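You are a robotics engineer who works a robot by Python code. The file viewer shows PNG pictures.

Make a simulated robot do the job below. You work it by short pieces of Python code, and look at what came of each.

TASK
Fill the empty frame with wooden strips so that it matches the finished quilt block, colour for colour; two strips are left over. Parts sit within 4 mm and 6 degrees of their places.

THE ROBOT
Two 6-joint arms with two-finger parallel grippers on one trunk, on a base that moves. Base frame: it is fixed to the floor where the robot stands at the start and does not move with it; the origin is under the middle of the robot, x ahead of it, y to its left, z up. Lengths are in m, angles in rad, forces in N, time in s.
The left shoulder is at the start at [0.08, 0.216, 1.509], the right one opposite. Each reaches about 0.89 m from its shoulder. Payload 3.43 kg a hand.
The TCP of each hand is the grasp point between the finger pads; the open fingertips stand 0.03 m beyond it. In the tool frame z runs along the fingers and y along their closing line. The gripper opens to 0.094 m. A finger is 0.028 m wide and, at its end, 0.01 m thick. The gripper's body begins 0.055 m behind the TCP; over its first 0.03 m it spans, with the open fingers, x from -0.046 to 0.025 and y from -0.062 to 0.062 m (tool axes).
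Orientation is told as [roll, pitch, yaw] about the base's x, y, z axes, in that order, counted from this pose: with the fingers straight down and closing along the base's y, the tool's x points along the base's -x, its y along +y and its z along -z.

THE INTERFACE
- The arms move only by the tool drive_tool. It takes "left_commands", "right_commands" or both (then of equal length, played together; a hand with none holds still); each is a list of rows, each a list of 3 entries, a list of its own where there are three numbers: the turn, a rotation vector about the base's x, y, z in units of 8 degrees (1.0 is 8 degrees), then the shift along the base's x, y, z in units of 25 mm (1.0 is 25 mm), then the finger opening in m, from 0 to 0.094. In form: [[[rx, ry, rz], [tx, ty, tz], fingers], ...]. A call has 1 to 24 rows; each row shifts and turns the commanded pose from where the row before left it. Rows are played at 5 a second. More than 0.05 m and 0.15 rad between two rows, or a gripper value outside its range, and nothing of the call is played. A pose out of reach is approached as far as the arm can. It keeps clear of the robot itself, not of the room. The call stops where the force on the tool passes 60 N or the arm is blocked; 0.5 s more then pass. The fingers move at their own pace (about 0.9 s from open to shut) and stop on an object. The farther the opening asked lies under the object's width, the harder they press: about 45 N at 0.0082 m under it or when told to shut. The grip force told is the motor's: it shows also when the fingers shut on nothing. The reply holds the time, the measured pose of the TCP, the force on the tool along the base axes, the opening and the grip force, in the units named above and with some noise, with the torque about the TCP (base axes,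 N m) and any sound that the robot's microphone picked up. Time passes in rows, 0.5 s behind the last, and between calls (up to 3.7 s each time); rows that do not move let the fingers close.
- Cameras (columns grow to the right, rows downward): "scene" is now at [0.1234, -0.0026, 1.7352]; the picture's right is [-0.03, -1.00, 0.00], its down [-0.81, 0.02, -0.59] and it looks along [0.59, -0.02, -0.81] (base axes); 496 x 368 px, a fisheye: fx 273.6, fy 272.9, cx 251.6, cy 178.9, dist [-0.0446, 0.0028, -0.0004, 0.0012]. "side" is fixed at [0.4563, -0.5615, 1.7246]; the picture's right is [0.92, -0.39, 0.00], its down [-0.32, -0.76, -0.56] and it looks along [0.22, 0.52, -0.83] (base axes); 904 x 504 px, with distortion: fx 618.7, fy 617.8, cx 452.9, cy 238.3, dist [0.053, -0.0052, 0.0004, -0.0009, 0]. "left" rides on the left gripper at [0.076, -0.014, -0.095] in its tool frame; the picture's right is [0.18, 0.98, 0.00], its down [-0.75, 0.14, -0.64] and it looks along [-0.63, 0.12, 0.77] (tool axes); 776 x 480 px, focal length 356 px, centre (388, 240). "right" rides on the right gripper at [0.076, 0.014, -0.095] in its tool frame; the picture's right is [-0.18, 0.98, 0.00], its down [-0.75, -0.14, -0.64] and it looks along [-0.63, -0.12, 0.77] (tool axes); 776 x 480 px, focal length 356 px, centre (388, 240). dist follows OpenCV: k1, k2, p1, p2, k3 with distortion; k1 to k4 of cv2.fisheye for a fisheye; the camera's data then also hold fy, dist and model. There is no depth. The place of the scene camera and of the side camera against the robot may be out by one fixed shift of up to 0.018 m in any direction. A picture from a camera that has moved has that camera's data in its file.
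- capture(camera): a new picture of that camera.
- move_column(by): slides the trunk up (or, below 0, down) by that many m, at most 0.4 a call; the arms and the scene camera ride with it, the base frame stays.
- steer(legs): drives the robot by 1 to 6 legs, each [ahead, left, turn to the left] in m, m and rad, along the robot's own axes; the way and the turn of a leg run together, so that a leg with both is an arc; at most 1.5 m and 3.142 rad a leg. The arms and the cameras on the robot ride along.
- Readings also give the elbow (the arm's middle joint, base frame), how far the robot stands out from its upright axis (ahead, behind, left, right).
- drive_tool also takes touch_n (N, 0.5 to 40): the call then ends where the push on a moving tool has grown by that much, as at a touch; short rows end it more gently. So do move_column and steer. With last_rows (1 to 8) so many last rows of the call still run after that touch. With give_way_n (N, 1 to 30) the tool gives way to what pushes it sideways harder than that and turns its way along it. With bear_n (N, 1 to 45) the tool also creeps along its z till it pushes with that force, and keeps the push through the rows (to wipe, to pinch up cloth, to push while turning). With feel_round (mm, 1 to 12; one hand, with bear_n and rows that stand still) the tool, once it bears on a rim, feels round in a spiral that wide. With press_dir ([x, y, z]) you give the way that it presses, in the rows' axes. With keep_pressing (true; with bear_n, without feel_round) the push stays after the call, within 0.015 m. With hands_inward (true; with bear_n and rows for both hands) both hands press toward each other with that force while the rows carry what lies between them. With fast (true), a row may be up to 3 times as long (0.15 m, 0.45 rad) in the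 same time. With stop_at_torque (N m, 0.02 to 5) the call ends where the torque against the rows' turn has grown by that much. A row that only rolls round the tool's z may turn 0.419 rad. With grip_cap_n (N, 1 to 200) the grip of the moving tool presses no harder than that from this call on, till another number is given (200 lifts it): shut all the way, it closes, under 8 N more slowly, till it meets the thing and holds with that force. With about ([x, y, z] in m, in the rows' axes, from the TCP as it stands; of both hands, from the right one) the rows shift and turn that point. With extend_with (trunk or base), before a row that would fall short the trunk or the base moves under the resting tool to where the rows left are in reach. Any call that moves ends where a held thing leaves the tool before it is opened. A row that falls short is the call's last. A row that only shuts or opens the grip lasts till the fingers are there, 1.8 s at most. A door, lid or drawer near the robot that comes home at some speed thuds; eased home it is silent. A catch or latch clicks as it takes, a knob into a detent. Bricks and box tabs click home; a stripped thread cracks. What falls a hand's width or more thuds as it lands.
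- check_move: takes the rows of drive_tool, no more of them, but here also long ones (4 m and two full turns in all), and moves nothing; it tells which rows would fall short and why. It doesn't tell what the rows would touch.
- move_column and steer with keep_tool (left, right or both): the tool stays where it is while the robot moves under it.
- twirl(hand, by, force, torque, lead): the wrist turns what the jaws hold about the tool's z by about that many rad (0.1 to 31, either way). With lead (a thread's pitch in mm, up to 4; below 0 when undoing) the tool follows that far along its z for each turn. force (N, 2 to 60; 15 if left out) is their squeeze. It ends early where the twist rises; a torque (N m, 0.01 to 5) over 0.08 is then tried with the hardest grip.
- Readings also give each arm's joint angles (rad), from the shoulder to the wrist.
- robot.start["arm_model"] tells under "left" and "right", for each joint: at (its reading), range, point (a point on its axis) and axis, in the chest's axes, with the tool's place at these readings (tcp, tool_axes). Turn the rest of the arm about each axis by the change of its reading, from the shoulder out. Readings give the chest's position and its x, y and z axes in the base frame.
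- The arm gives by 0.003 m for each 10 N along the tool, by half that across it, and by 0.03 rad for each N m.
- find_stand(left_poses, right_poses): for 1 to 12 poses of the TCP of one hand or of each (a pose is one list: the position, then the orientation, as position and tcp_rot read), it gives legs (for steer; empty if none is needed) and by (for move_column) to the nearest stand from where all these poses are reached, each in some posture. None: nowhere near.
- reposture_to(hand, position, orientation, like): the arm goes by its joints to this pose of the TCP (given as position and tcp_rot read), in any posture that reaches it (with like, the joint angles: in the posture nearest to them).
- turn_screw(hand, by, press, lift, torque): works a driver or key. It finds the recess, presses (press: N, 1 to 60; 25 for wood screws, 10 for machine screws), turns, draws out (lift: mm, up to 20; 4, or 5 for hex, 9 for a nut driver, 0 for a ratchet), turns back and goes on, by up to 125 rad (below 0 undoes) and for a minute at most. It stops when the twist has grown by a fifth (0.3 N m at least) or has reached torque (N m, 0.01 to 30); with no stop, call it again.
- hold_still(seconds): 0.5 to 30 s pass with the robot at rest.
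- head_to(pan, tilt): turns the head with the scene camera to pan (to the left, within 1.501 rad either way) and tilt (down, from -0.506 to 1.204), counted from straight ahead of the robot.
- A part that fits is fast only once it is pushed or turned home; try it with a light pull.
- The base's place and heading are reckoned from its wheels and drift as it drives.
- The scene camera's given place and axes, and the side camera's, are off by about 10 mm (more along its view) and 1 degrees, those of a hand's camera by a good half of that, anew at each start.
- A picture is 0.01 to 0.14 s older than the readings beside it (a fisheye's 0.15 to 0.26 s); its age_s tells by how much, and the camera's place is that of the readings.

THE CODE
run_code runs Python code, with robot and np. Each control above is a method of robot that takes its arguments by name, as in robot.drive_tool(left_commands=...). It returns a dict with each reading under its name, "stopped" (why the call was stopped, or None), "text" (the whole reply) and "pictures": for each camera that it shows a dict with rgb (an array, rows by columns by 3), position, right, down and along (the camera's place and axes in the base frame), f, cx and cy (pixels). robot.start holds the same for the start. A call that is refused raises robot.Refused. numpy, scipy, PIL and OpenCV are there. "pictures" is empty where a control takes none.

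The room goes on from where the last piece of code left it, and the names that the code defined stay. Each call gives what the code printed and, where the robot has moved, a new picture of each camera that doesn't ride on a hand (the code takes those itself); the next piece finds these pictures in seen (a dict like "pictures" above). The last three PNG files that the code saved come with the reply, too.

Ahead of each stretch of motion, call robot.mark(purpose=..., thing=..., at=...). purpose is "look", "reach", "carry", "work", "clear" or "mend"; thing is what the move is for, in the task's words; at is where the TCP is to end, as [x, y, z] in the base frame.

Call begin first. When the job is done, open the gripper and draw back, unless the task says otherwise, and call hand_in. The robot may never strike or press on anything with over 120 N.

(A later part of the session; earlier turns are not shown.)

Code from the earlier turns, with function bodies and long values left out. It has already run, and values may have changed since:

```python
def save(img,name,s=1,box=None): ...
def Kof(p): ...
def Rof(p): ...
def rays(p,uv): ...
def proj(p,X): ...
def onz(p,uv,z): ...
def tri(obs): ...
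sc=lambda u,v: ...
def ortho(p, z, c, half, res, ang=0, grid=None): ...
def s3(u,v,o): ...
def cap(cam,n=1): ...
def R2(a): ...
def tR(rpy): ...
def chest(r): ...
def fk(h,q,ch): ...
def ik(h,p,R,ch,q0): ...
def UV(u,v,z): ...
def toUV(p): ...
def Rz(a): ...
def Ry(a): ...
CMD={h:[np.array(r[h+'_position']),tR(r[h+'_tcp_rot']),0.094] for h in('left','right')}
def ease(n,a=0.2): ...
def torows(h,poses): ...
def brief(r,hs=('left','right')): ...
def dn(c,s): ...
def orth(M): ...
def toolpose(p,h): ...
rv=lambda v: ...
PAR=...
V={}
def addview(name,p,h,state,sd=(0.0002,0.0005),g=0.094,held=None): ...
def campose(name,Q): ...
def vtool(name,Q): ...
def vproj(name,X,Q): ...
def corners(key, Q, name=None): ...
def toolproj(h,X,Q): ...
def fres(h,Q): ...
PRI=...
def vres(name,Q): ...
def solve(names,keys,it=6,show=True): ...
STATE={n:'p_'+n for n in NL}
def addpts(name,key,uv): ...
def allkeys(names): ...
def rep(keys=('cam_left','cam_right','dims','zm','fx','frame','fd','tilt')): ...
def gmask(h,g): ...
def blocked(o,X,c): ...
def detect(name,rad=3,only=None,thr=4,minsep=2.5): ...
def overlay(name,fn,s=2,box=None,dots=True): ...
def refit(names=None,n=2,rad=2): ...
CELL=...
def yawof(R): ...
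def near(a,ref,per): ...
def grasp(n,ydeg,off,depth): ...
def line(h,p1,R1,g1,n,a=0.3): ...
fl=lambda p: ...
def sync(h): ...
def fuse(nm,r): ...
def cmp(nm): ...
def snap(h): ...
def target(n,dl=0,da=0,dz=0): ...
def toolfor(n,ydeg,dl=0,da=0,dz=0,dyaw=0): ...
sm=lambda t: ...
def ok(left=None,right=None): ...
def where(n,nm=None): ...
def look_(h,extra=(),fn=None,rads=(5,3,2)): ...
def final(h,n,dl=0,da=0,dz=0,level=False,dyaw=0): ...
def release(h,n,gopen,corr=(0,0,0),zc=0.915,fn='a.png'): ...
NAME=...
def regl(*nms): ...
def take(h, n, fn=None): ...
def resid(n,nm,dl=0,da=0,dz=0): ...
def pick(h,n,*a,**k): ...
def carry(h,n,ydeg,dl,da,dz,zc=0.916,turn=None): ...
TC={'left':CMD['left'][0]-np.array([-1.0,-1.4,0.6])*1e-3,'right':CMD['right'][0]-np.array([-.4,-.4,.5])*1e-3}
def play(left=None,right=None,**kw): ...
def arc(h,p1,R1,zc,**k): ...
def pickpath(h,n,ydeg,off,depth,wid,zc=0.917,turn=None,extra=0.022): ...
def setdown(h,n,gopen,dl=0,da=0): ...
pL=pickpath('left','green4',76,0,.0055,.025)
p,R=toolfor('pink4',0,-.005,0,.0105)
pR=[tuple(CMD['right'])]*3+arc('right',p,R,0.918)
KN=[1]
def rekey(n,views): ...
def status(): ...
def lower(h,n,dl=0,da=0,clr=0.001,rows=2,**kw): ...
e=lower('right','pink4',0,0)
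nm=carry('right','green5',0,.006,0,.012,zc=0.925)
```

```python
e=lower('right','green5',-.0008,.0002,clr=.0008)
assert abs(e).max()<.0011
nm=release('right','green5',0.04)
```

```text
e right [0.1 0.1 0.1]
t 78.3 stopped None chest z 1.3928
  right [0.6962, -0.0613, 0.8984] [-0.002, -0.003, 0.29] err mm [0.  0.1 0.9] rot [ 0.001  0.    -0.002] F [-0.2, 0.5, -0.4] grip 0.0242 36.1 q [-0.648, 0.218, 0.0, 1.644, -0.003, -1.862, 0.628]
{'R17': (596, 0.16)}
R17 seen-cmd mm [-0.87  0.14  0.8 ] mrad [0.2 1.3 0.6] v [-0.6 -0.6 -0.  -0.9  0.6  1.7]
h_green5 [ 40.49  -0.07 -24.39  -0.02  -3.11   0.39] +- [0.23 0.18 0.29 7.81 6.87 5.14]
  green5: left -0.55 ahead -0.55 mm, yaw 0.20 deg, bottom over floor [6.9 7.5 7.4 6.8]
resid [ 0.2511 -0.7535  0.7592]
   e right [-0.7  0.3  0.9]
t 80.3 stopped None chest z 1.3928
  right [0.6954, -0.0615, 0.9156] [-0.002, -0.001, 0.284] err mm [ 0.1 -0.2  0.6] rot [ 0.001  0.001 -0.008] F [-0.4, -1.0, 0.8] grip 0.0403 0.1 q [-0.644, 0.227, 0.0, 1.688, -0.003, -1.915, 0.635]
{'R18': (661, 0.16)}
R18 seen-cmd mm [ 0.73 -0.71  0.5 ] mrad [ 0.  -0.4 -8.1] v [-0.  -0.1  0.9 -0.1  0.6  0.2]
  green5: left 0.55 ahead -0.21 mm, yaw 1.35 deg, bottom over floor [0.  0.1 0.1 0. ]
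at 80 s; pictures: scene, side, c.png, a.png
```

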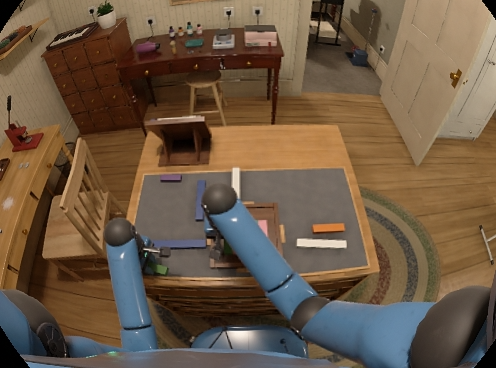

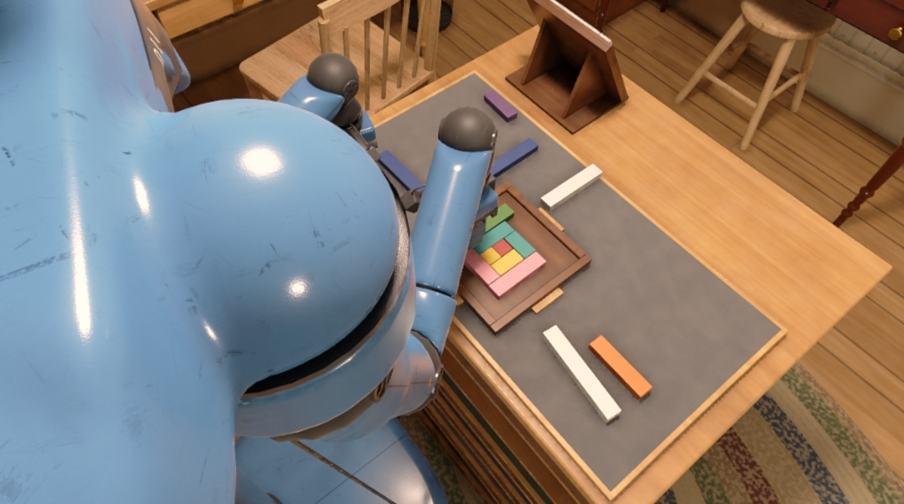

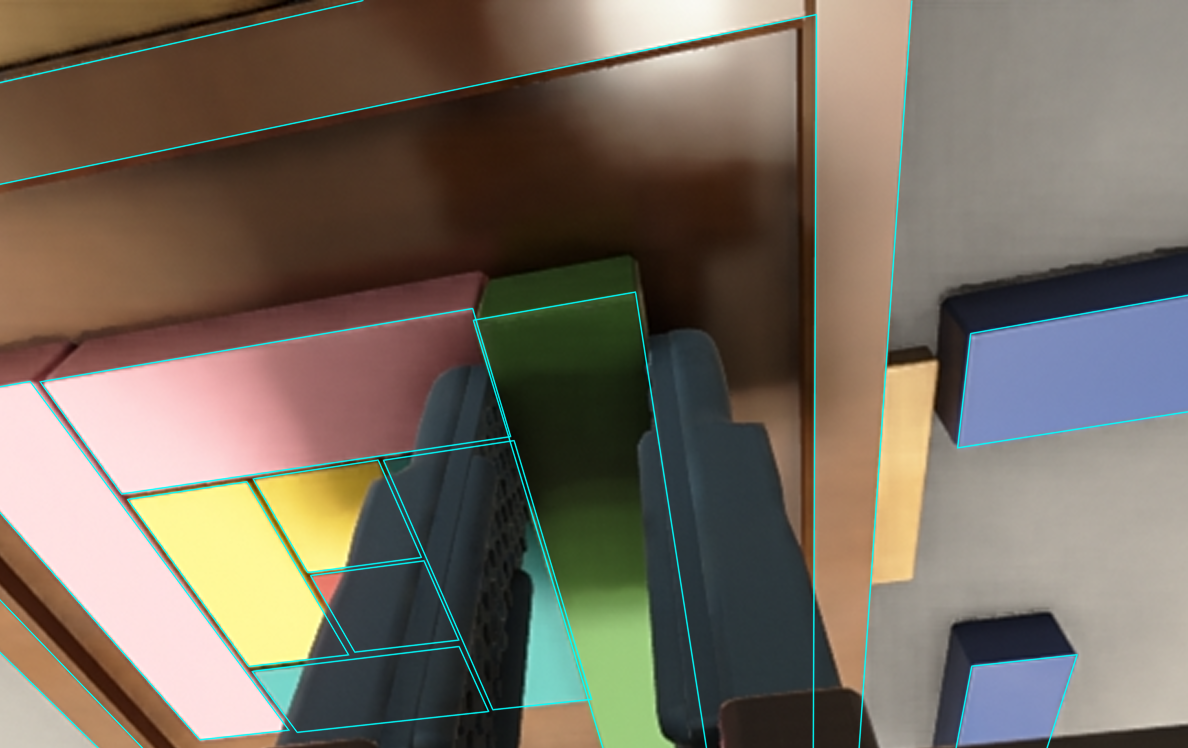

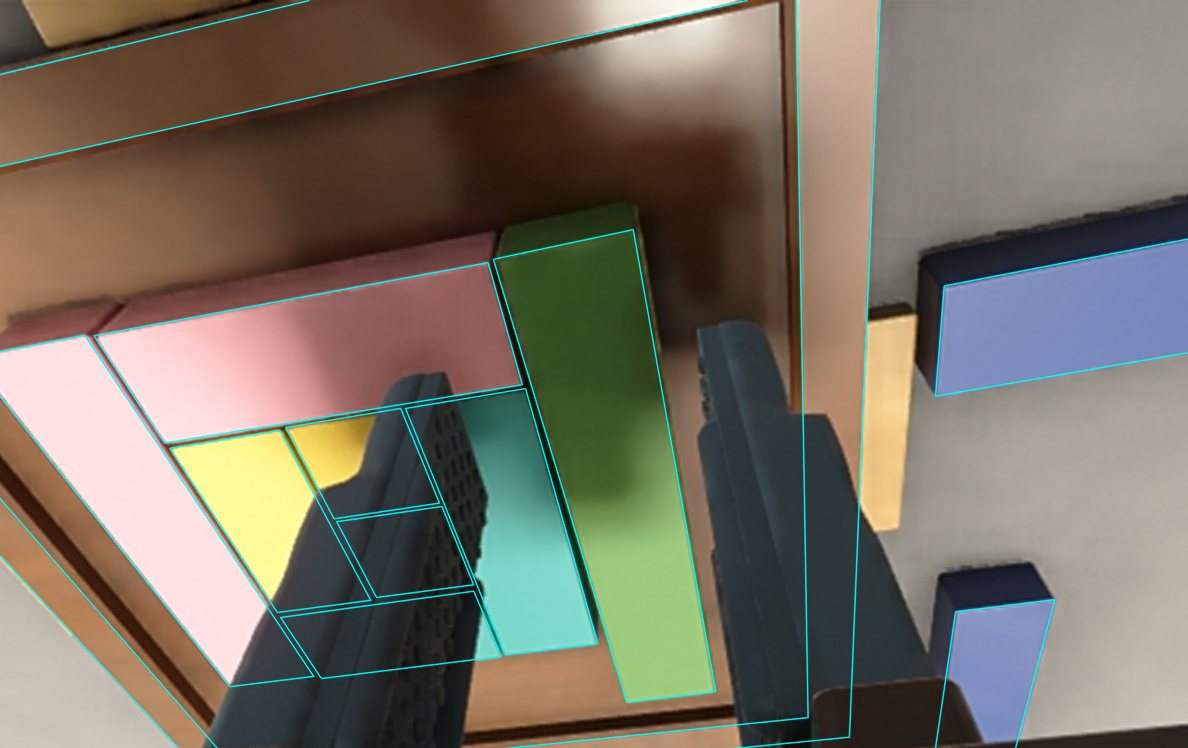

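```python
gr=grasp('white6',82,0,.0005)
pR=arc('right',gr[0],gr[1],0.917,g=0.041,up=0)
p,R=toolfor('green4',90,-.003,.006,.011);pL=[tuple(CMD['left'])]*2+arc('left',p,R,0.918)
ok(pL,pR);print(len(pL),len(pR))
robot.mark(purpose='carry',thing=NAME['green4'],at=fl(toolfor('green4',90,dz=.006)[0]))
r=play(pL,pR);b=look_('right',['p_white6'],'b.png');nm=look_('left',fn='c.png')
regl(b,nm);status()
```

```text
17 16
   e left [-0.8  0.5 -0.4]
   e right [ 0.  -0.4  1.4]
t 84.0 stopped None chest z 1.3928
  left [0.8099, -0.0959, 0.8998] [-0.002, 0.002, 1.863] err mm [ 1.   0.5 -1.6] rot [-0.001 -0.002  0.004] F [-0.1, 0.6, 0.1] grip 0.0246 18.0 q [-0.494, 0.424, 0.0, 1.346, 0.0, -1.768, 2.082]
  right [0.7711, -0.3305, 0.886] [-0.001, -0.005, 1.727] err mm [ 1.2  1.5 -1.7] rot [ 0.005 -0.     0.001] F [0.0, -0.6, -0.6] grip 0.0403 0.1 q [0.068, -0.023, 0.0, 1.902, 0.005, -1.88, -1.518]
{'R19': (131, 0.08)}
R19 seen-cmd mm [ 0.59  1.09 -1.64] mrad [6.1 0.4 2.5] v [-0.5  0.2  0.2  0.1  0.1  0.2]
{'L23': (656, 0.16)}
L23 seen-cmd mm [ 0.01 -0.47 -1.71] mrad [-0.  -2.8  6.3] v [ 0.1 -0.5 -0.3  0.5  0.1  2.1]
h_green4 [ -0.95  -0.12 -23.89   1.1    3.29   7.27] +- [0.09 0.11 0.25 7.69 4.48 2.72]
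  green4: left -3.04 ahead 5.78 mm, yaw 0.72 deg, bottom over floor [9.2 8.8 8.7 9.2]
{'S0': (792, 0.07), 'L0': (373, 0.13), 'L1': (403, 0.12), 'L2': (197, 0.17), 'R2': (494, 0.11), 'L3': (610, 0.11), 'R3': (332, 0.14), 'L4': (386, 0.15), 'R4': (187, 0.24), 'L6': (246, 0.2), 'R6': (67, 0.2), 'R7': (421, 0.12), 'R8': (376, 0.14), 'R9': (555, 0.17), 'R10': (174, 0.27), 'L7': (238, 0.12), 'R11': (155, 0.16), 'L8': (288, 0.1), 'L9': (279, 0.15), 'L10': (314, 0.19), 'L11': (418, 0.23), 'L12': (377, 0.14), 'L13': (507, 0.19), 'L14': (240, 0.19), 'L15': (469, 0.15), 'L16': (499, 0.22), 'L17': (503, 0.18), 'L18': (135, 0.12), 'L19': (425, 0.11), 'L20': (377, 0.15), 'L21': (475, 0.15), 'L22': (148, 0.34), 'R12': (745, 0.14), 'R13': (738, 0.14), 'R14': (787, 0.18), 'R15': (152, 0.14), 'R16': (627, 0.12), 'R17': (596, 0.11), 'R18': (661, 0.13), 'R19': (131, 0.09), 'L23': (656, 0.15)}
cam_left [ -7.45   4.15   3.09 -10.71   4.02   0.75  -0.32] +- [0.19 0.13 0.23 0.62 0.54 0.56 1.14]
cam_right [-3.4   1.17  9.6  11.93  5.25  6.82 -0.67] +- [0.24 0.15 0.27 0.7  0.62 0.6  1.21]
dims [24.79 15.04 25.99] +- [0.02 0.05 0.02]
zm [841.74] +- [0.23]
fx [13.46  0.9   0.07] +- [0.13 0.14 0.31]
frame [749.47 -98.87 289.27] +- [0.13 0.12 0.66]
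fd [ 92.79 105.26   9.98  16.62] +- [0.06 0.07 0.06 0.07]
tilt [0.2  0.21] +- [0.26 0.25]
  green4: left -2.88 ahead 5.77 mm, yaw 0.67 deg, bottom over floor [9.3 8.6 8.5 9.3]
  yel1: left -0.08 ahead 0.36 mm, yaw 0.19 deg, bottom over floor [-0. -0. -0. -0.]
  yel2: left -0.39 ahead 0.70 mm, yaw -0.01 deg, bottom over floor [-0. -0. -0. -0.]
  teal2: left -0.28 ahead 1.15 mm, yaw 0.42 deg, bottom over floor [-0. -0. -0. -0.]
  teal3: left -0.31 ahead 0.43 mm, yaw 0.06 deg, bottom over floor [-0. -0. -0. -0.]
  pink3: left -0.74 ahead 0.60 mm, yaw 0.07 deg, bottom over floor [-0. -0. -0. -0.]
  pink4: left -0.77 ahead 0.15 mm, yaw 0.32 deg, bottom over floor [-0. -0. -0. -0.]
  green5: left 0.56 ahead -0.10 mm, yaw 1.28 deg, bottom over floor [-0.  0.  0. -0.]
at 84 s; pictures: scene, side, b.png, c.png
```

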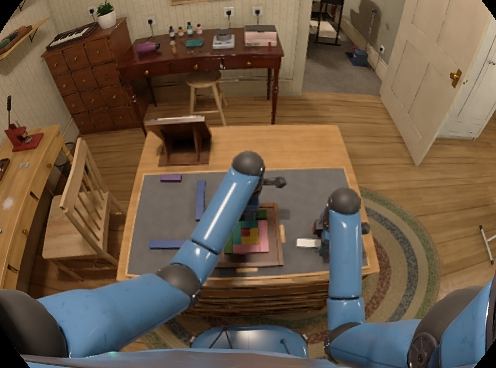

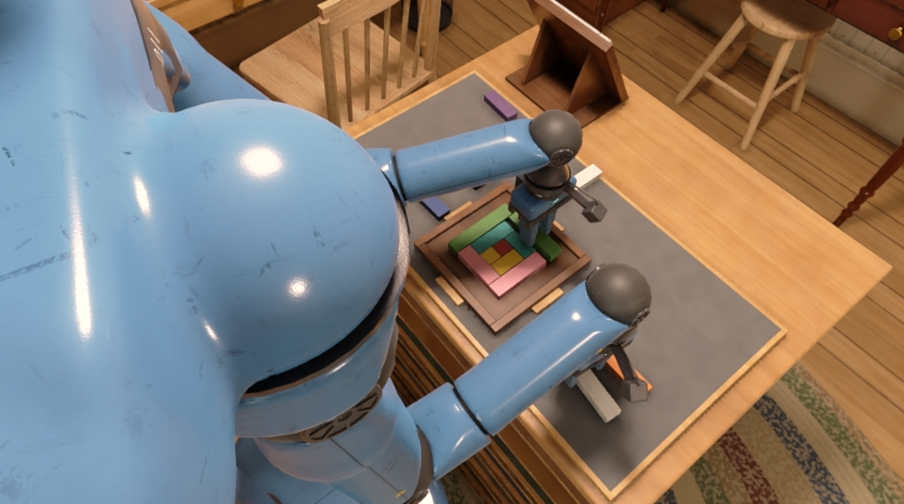

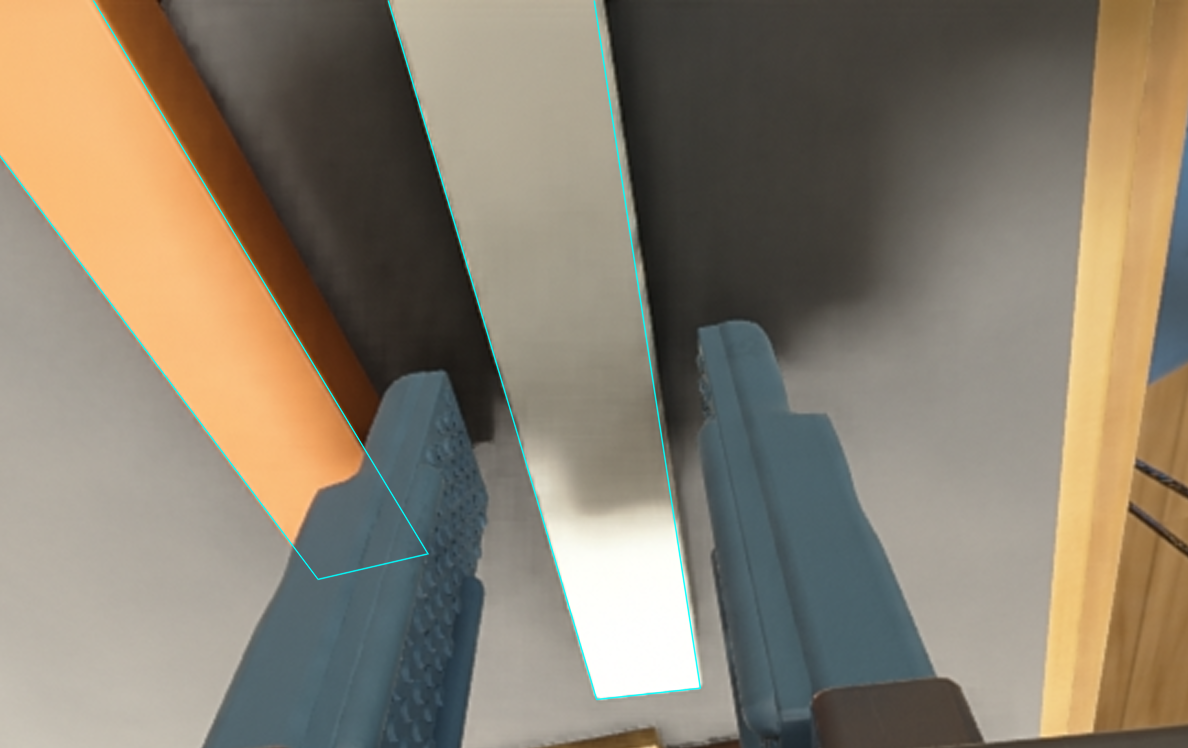

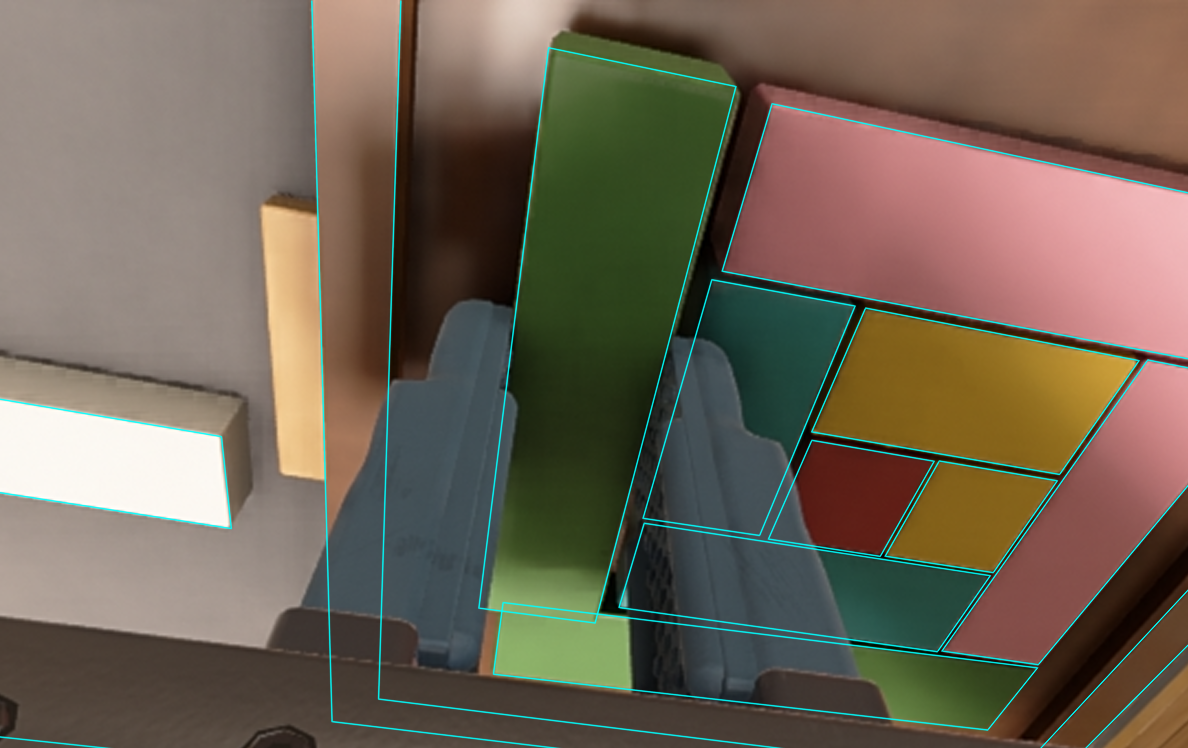

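```python
PAR['h_green4'][[1,5]]=[0.0002,0];PRI['h_green4'][1][[1,5]]=[.0002,.001]
for k in('L22','L23'): detect(k,1.5)
solve(['L22','L23'],['v_L22','v_L23','h_green4'],3);rep(['h_green4']);where('green4',nm)
save(V['L23']['p']['rgb'],'a.png',6,(330,0,490,170));save(V['L22']['p']['rgb'],'b.png',6,(330,0,490,170));overlay(nm,'c.png',6,(330,0,490,170))
```

```text
{'L22': (141, 0.25), 'L23': (630, 0.15)}
h_green4 [ -0.88   0.24 -23.77  -0.68   8.02  -0.08] +- [0.07 0.07 0.22 7.49 3.66 0.91]
  green4: left -2.90 ahead 5.51 mm, yaw 0.29 deg, bottom over floor [9.5 8.6 8.5 9.4]
at 84 s; pictures: a.png, b.png, c.png
```

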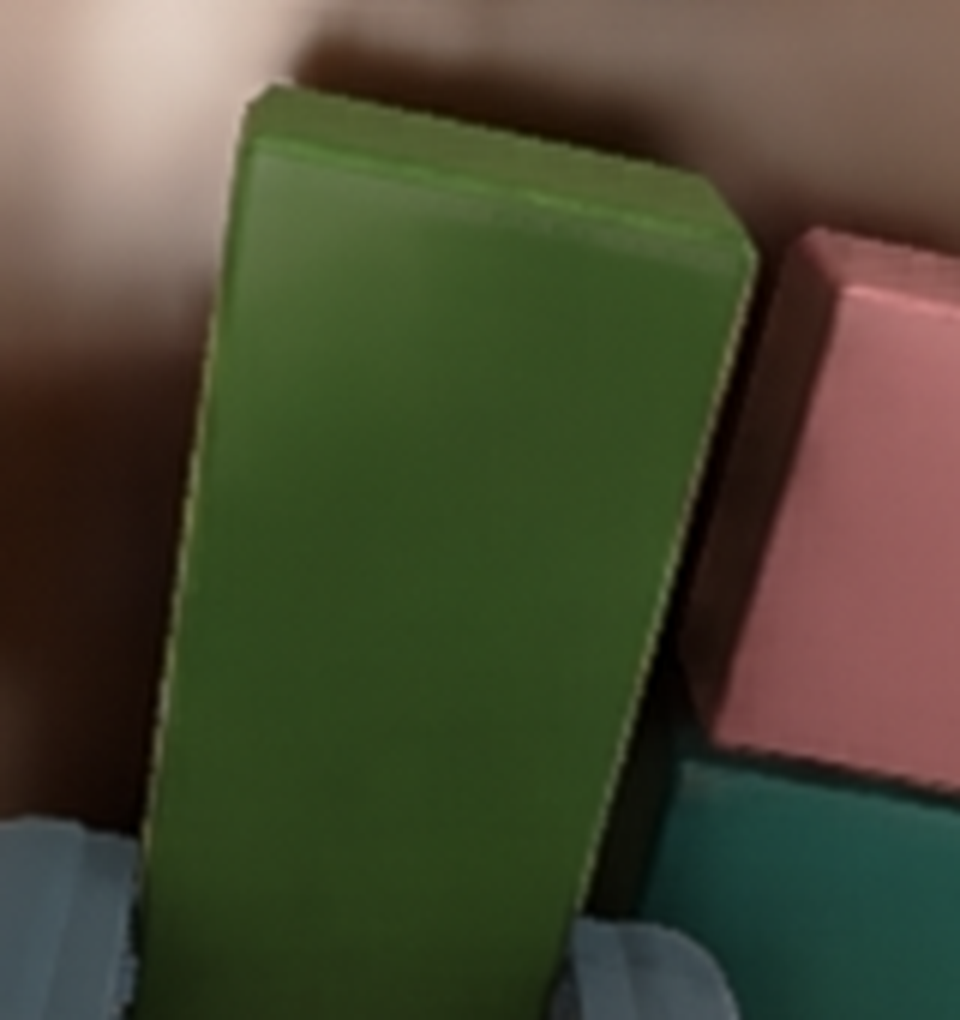

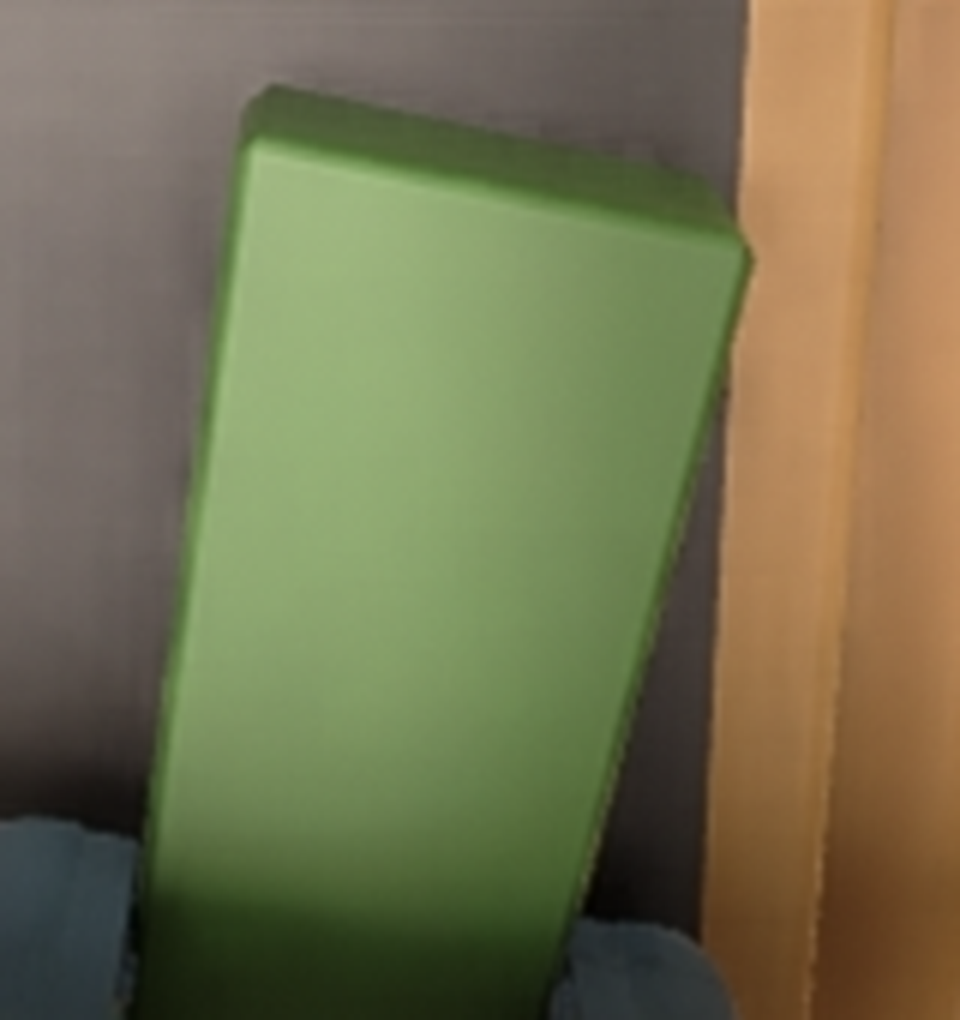

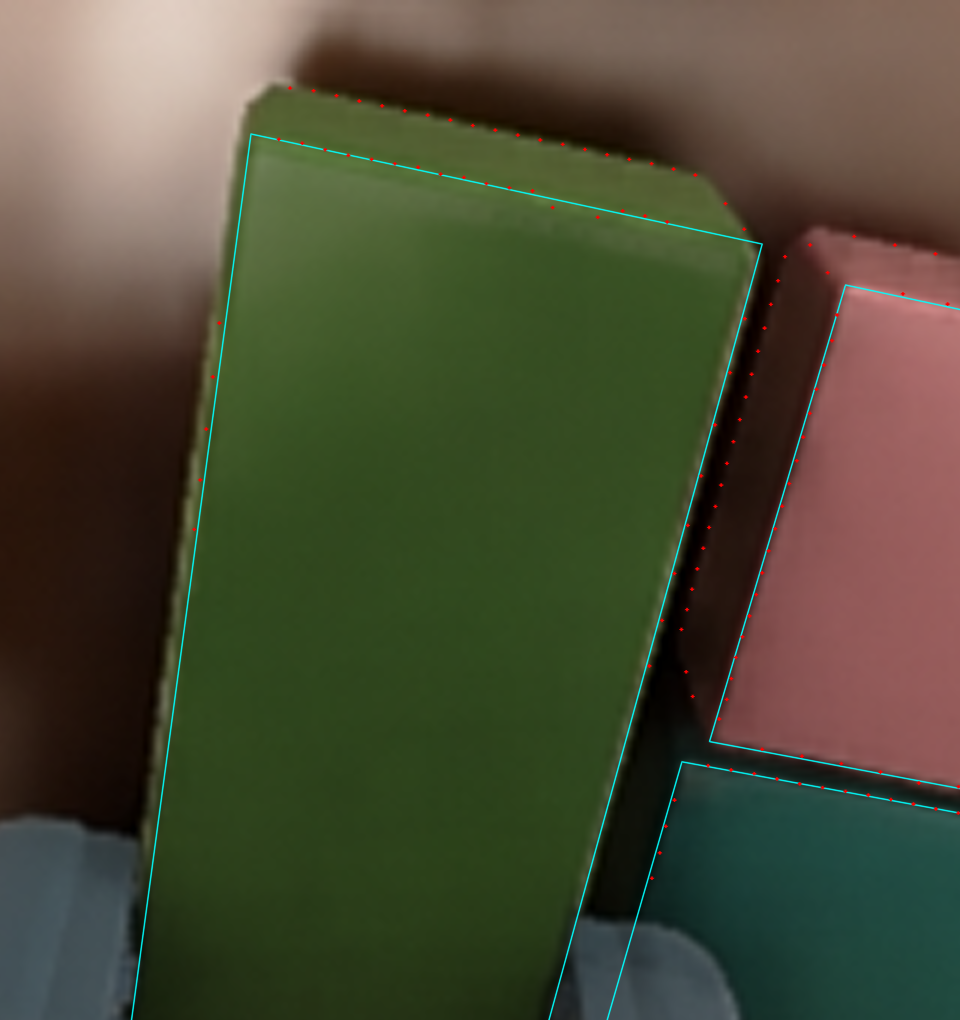

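```python
PAR['h_green4'][[1,5]]=[0.0001,.002];PRI['h_green4'][0][[1,5]]=[.0001,.002];CMD['left'][:2]=vtool(nm,PAR)
def closeon(h,n,ydeg,off,depth,g=0.021):
    p,R=grasp(n,ydeg,off,depth);return [(p,R,CMD[h][2])]+[(p,R,g)]*2
dz=0.03+PAR['h_green4'][2]+.0005
p,R,g=final('left','green4',0,-.0003,dz)
r=play(line('left',p,R,g,3),closeon('right','white6',82,0,.0048))
take('right','white6','b.png');k=rekey('teal2',[]);nm=look_('left',[k],fn='c.png');e=resid('green4',nm,0,-.0003,dz);print(e*1e3)
assert abs(e).max()<.0011
nm=release('left','green4',0.04)
```

```text
e left [-0.7  0.3 -2.3]
   e right [ 0.6  0.2 -0.5]
t 85.2 stopped None chest z 1.3928
  left [0.8024, -0.0938, 0.8988] [-0.004, 0.002, 1.857] err mm [-0.1  1.9  1.6] rot [-0.001 -0.002 -0.001] F [-0.1, 0.1, 1.1] grip 0.0246 17.4 q [-0.494, 0.405, 0.0, 1.374, 0.0, -1.775, 2.075]
  right [0.7711, -0.332, 0.8822] [0.001, 0.004, 1.727] err mm [ 1.  -0.6  0.2] rot [-0.004  0.    -0.002] F [-0.1, 0.3, 0.2] grip 0.0247 17.0 q [0.063, -0.023, 0.0, 1.894, -0.003, -1.871, -1.517]
{'R20': (121, 0.09)}
take white6 [  0.3    0.   -25.72] 1.1
h_white6 [  0.45  -0.27 -25.66  -0.4   -0.7    1.58] +- [0.69 0.14 0.28 7.86 6.29 3.07]
{'L24': (624, 0.14)}
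L24 seen-cmd mm [ 0.23 -0.21  1.16] mrad [-0.  -0.7 -1.3] v [ 0.7 -1.  -0.7 -0.   0.9  1.2]
h_green4 [ -0.94  -0.04 -23.83   1.1    5.54   2.31] +- [0.09 0.09 0.24 7.68 4.32 0.95]
  green4: left -0.44 ahead 0.05 mm, yaw -0.06 deg, bottom over floor [8.2 7.5 7.4 8.1]
[-0.4387  0.349   1.0581]
   e left [-0.5  0.  -1.1]
t 87.3 stopped None chest z 1.3928
  left [0.8029, -0.0962, 0.9159] [-0.004, 0.002, 1.857] err mm [ 0.1 -0.3  0.9] rot [-0.001 -0.001  0.   ] F [0.5, 0.4, -0.4] grip 0.0398 0.0 q [-0.497, 0.412, 0.0, 1.421, 0.0, -1.827, 2.079]
{'L25': (688, 0.16)}
L25 seen-cmd mm [-0.02 -1.76  1.61] mrad [-0.2  0.7 -0. ] v [ 0.4 -0.6  0.4  0.7  1.1  1.4]
  green4: left -0.19 ahead 0.71 mm, yaw 0.27 deg, bottom over floor [-0.  0. -0. -0.]
at 87 s; pictures: scene, side, b.png, c.png, a.png
```

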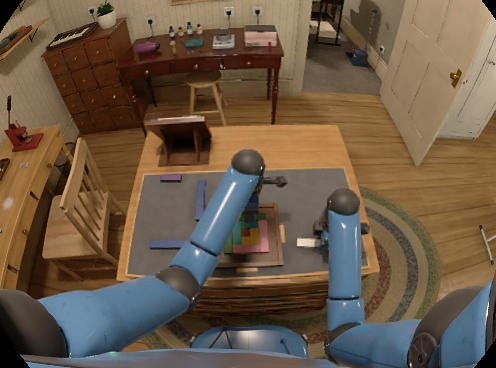

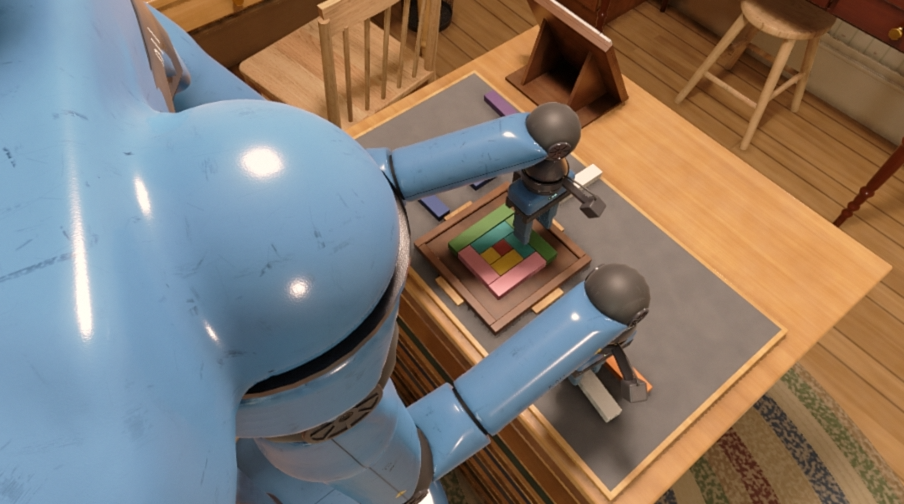

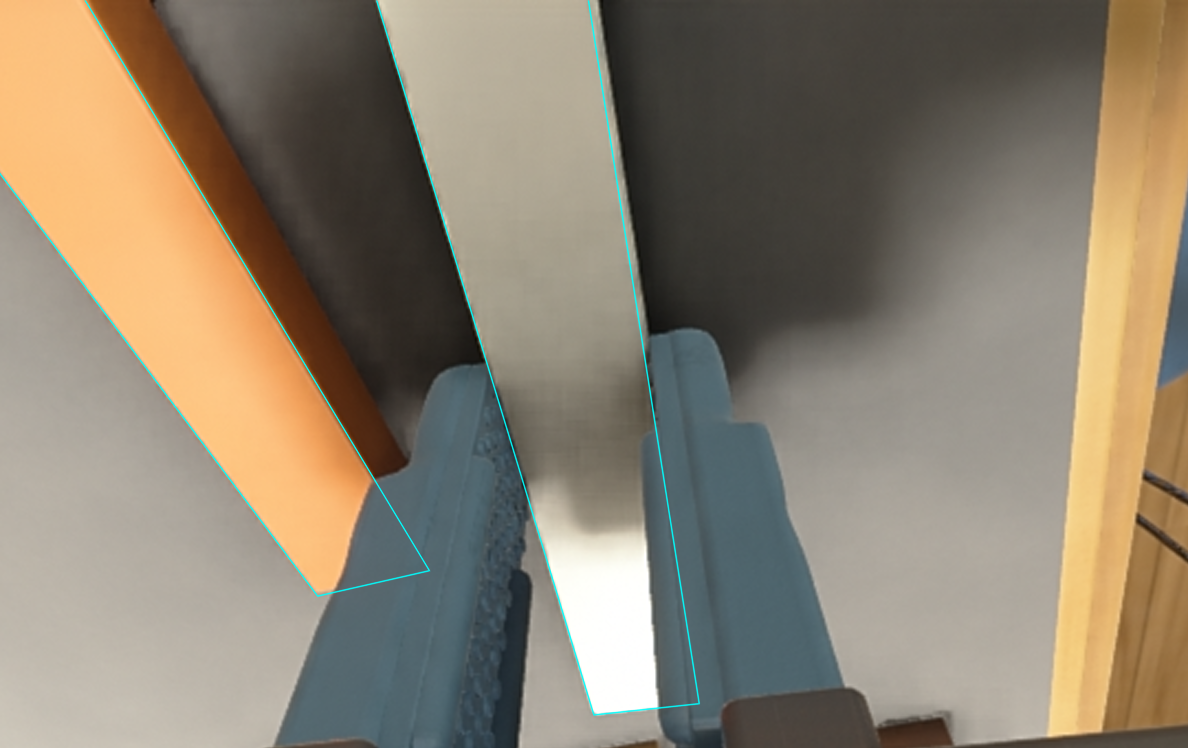

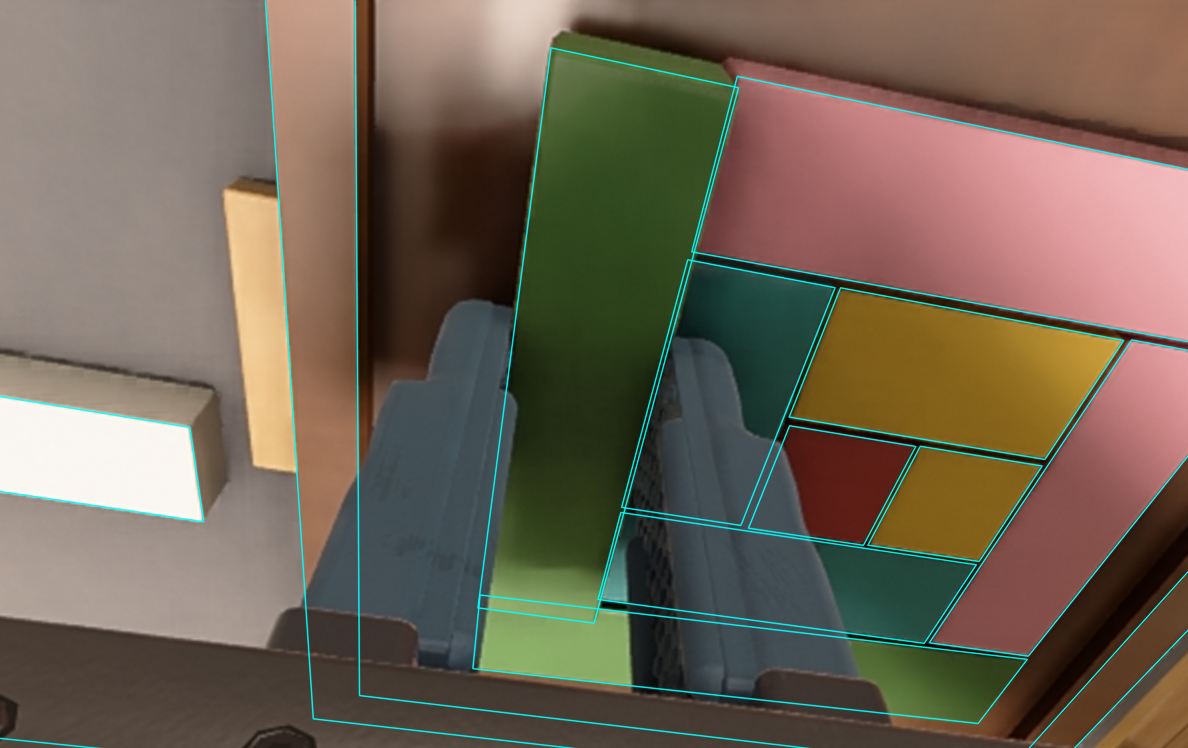

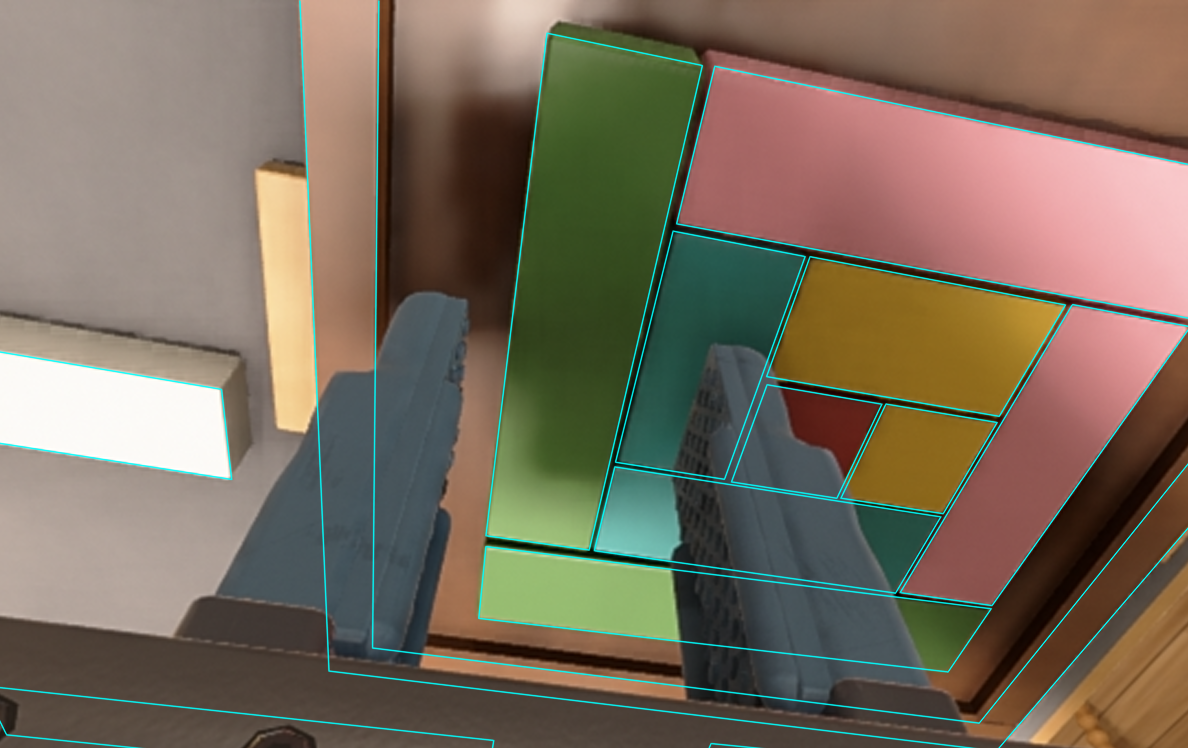

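```python
def tighten(h,n):
    m=[.00005,.002] if h=='left' else [0,-.001]
    PRI['h_'+n][0][[1,5]]=m;PRI['h_'+n][1][[1,5]]=[.0001,.0015];PAR['h_'+n][[1,5]]=m
tighten('right','white6')
def pick2(h,n,ydeg,off,depth=.0049,turn=None):
    p,R=grasp(n,ydeg,off,-.0005);path=arc(h,p,R,0.917,g=0.041,up=0,turn=turn);ok(**{h:path})
    robot.mark(purpose='reach',thing=NAME[n],at=fl(grasp(n,ydeg,off,depth)[0]));r=play(**{h:path});assert not r['stopped']
    look_(h,['p_'+n] if False else [])
    r=play(**{h:closeon(h,n,ydeg,off,depth)});assert not r['stopped'] and r[h+'_grasp_force']>10
    nm=take(h,n,'b.png');tighten(h,n);assert 0.0035<0.03+PAR['h_'+n][2]<.007;return nm
pick2('left','white5',-1,.010)
nm=carry('left','white5',-90,0,-.006,.013,zc=0.92)
```

```text
e left [-0.5 -1.7  0.5]
t 91.2 stopped None chest z 1.3928
  left [0.9143, -0.0212, 0.8874] [-0.003, 0.003, 0.276] err mm [-0.3  1.7 -0.4] rot [-0.004  0.002  0.002] F [-1.0, -0.5, 0.2] grip 0.0398 0.1 q [-0.332, 0.805, 0.0, 0.642, 0.002, -1.449, 0.333]
{'L26': (260, 0.21)}
L26 seen-cmd mm [-0.41  1.15 -0.67] mrad [-1.8  0.9  1.3] v [-0.2 -0.2 -0.4  0.3 -0.2 -1.3]
   e left [-0.9 -0.6 -0.2]
t 92.3 stopped None chest z 1.3928
  left [0.9157, -0.0201, 0.8835] [-0.002, 0.001, 0.27] err mm [0.6 1.1 1.6] rot [-0.002  0.    -0.004] F [-0.3, -0.1, 0.6] grip 0.0246 18.0 q [-0.33, 0.815, 0.0, 0.609, 0.002, -1.426, 0.325]
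{'L27': (209, 0.16)}
take white5 [  9.78   0.   -26.95] -0.11
h_white5 [  9.39  -0.03 -26.84   1.07   4.95   9.53] +- [0.08 0.12 0.29 7.85 6.27 2.63]
Traceback (most recent call last):
  File "code30", line 12, in <module>
    pick2('left','white5',-1,.010)
    ~~~~~^^^^^^^^^^^^^^^^^^^^^^^^^
  File "code30", line 11, in pick2
    nm=take(h,n,'b.png');tighten(h,n);assert 0.0035<0.03+PAR['h_'+n][2]<.007;return nm
                                             ^^^^^^^^^^^^^^^^^^^^^^^^^^^^^^^
AssertionError
at 92 s; pictures: scene, side, b.png
```

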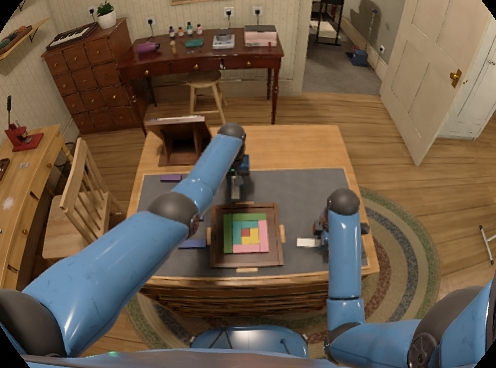

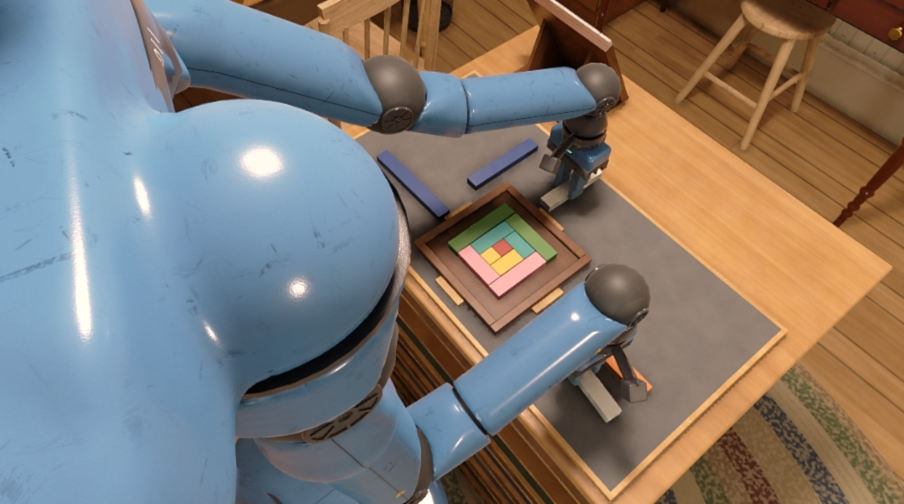

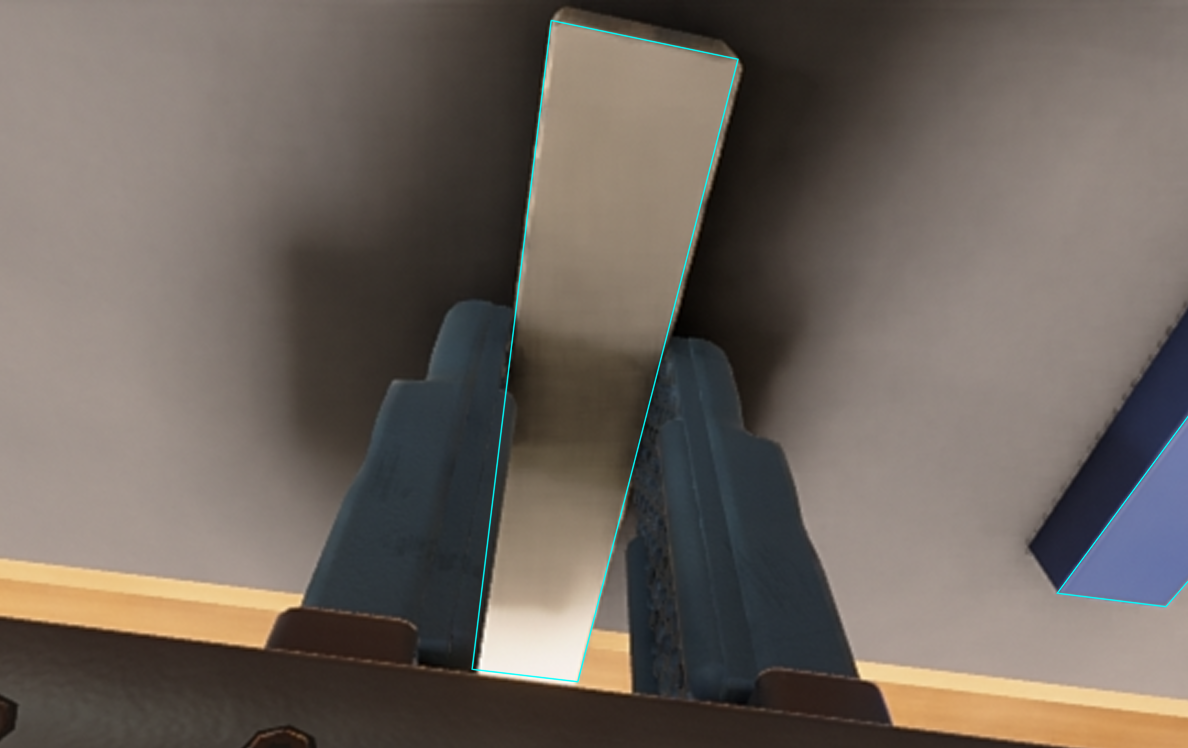

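```python
nm=carry('left','white5',-90,0,-.006,.012,zc=0.922)
```

```text
e left [-0.7 -0.3  1.7]
t 96.7 stopped None chest z 1.3928
  left [0.665, -0.113, 0.9062] [0.005, -0.001, -1.283] err mm [-0.5  1.1 -1. ] rot [ 0.    -0.005  0.001] F [-0.5, -0.3, -0.9] grip 0.0246 18.2 q [-0.625, 0.054, 0.0, 1.878, -0.003, -1.929, -0.932]
{'L28': (511, 0.22)}
L28 seen-cmd mm [-1.61  0.7  -1.67] mrad [-0.4 -5.1  3.5] v [ 0.   0.4  0.  -0.6 -0.6  2.3]
h_white5 [  9.31   0.07 -26.73   1.71   4.08   2.84] +- [0.09 0.08 0.29 7.91 6.39 1.32]
  white5: left 1.11 ahead -7.86 mm, yaw 0.25 deg, bottom over floor [12.1 11.9 12.  12.3]
at 97 s; pictures: scene, side, c.png
```

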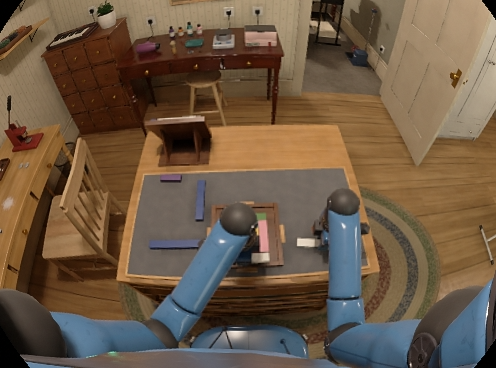

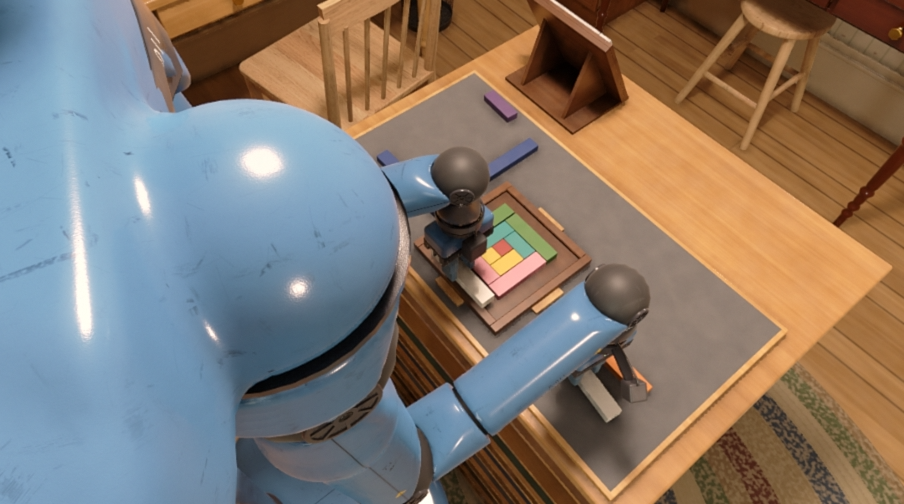

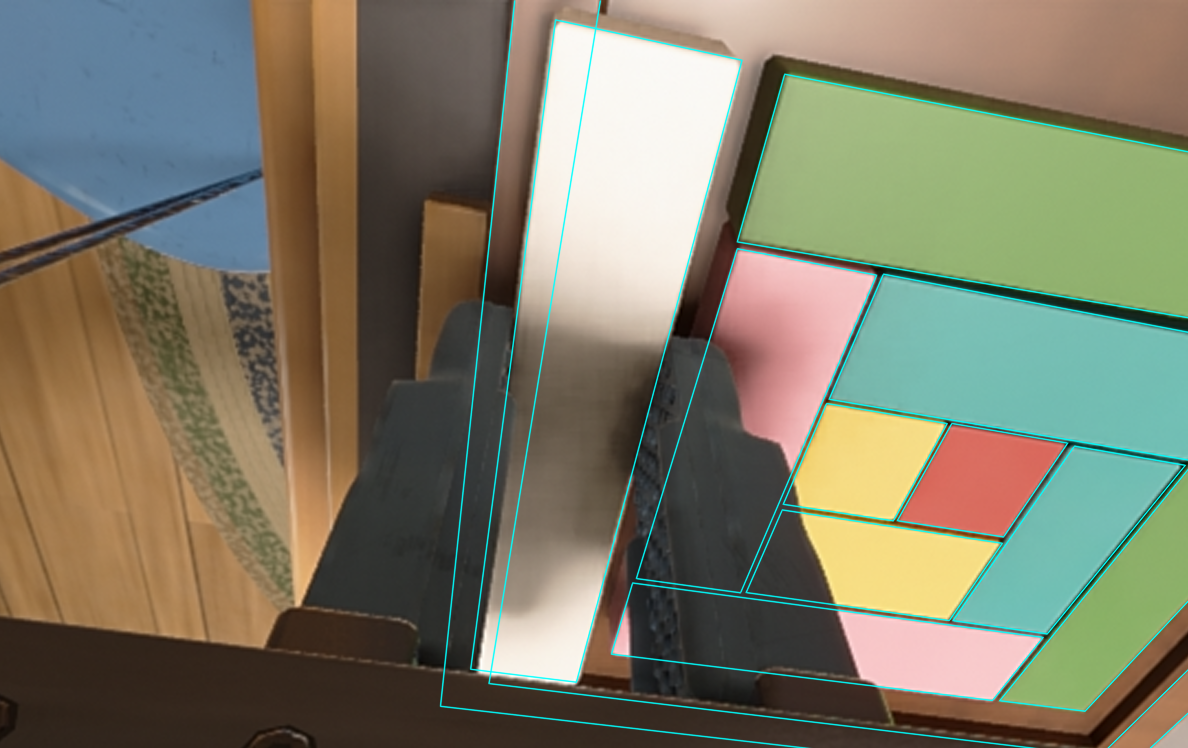

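```python
def slot(h,n,dl=0,da=0,clr=0.0003):
    dz=0.03+PAR['h_'+n][2]+clr
    p1,R,g=final(h,n,dl,da,0.0095);p2,_,_=final(h,n,dl,da,dz)
    path=line(h,p1,R,g,2)+[(p1+(p2-p1)*s,R,g) for s in(.25,.7,1)]
    r=play(**{h:path},touch_n=6);nm=look_(h,fn='c.png',rads=(4,2,1.5));e=resid(n,nm,dl,da,dz);print('resid',e*1e3);assert not r['stopped'];return e
e=slot('left','white5',0,-.0002)
assert abs(e).max()<.0012
nm=release('left','white5',0.04)
```

```text
e left [-2.3  0.4 -0. ]
t 97.9 stopped None chest z 1.3928
  left [0.6736, -0.1118, 0.8976] [0.003, 0.001, -1.291] err mm [1.9 0.4 0.6] rot [ 0.002  0.003 -0.007] F [-1.5, 0.0, 3.2] grip 0.0246 17.8 q [-0.613, 0.073, 0.0, 1.831, -0.003, -1.901, -0.951]
{'L29': (468, 0.24)}
L29 seen-cmd mm [1.64 0.15 0.97] mrad [ 0.6  3.  -5.3] v [-0.2 -0.4  0.6 -0.7  0.9  1.1]
h_white5 [  9.35   0.03 -26.8    0.57   2.53   2.89] +- [0.08 0.08 0.28 7.87 6.22 1.32]
  white5: left -0.29 ahead 1.30 mm, yaw -0.30 deg, bottom over floor [4.5 4.2 4.3 4.6]
resid [-0.2889  1.496   0.8479]
Traceback (most recent call last):
  File "code32", line 8, in <module>
    assert abs(e).max()<.0012
           ^^^^^^^^^^^^^^^^^^
AssertionError
at 98 s; pictures: scene, side, c.png
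```

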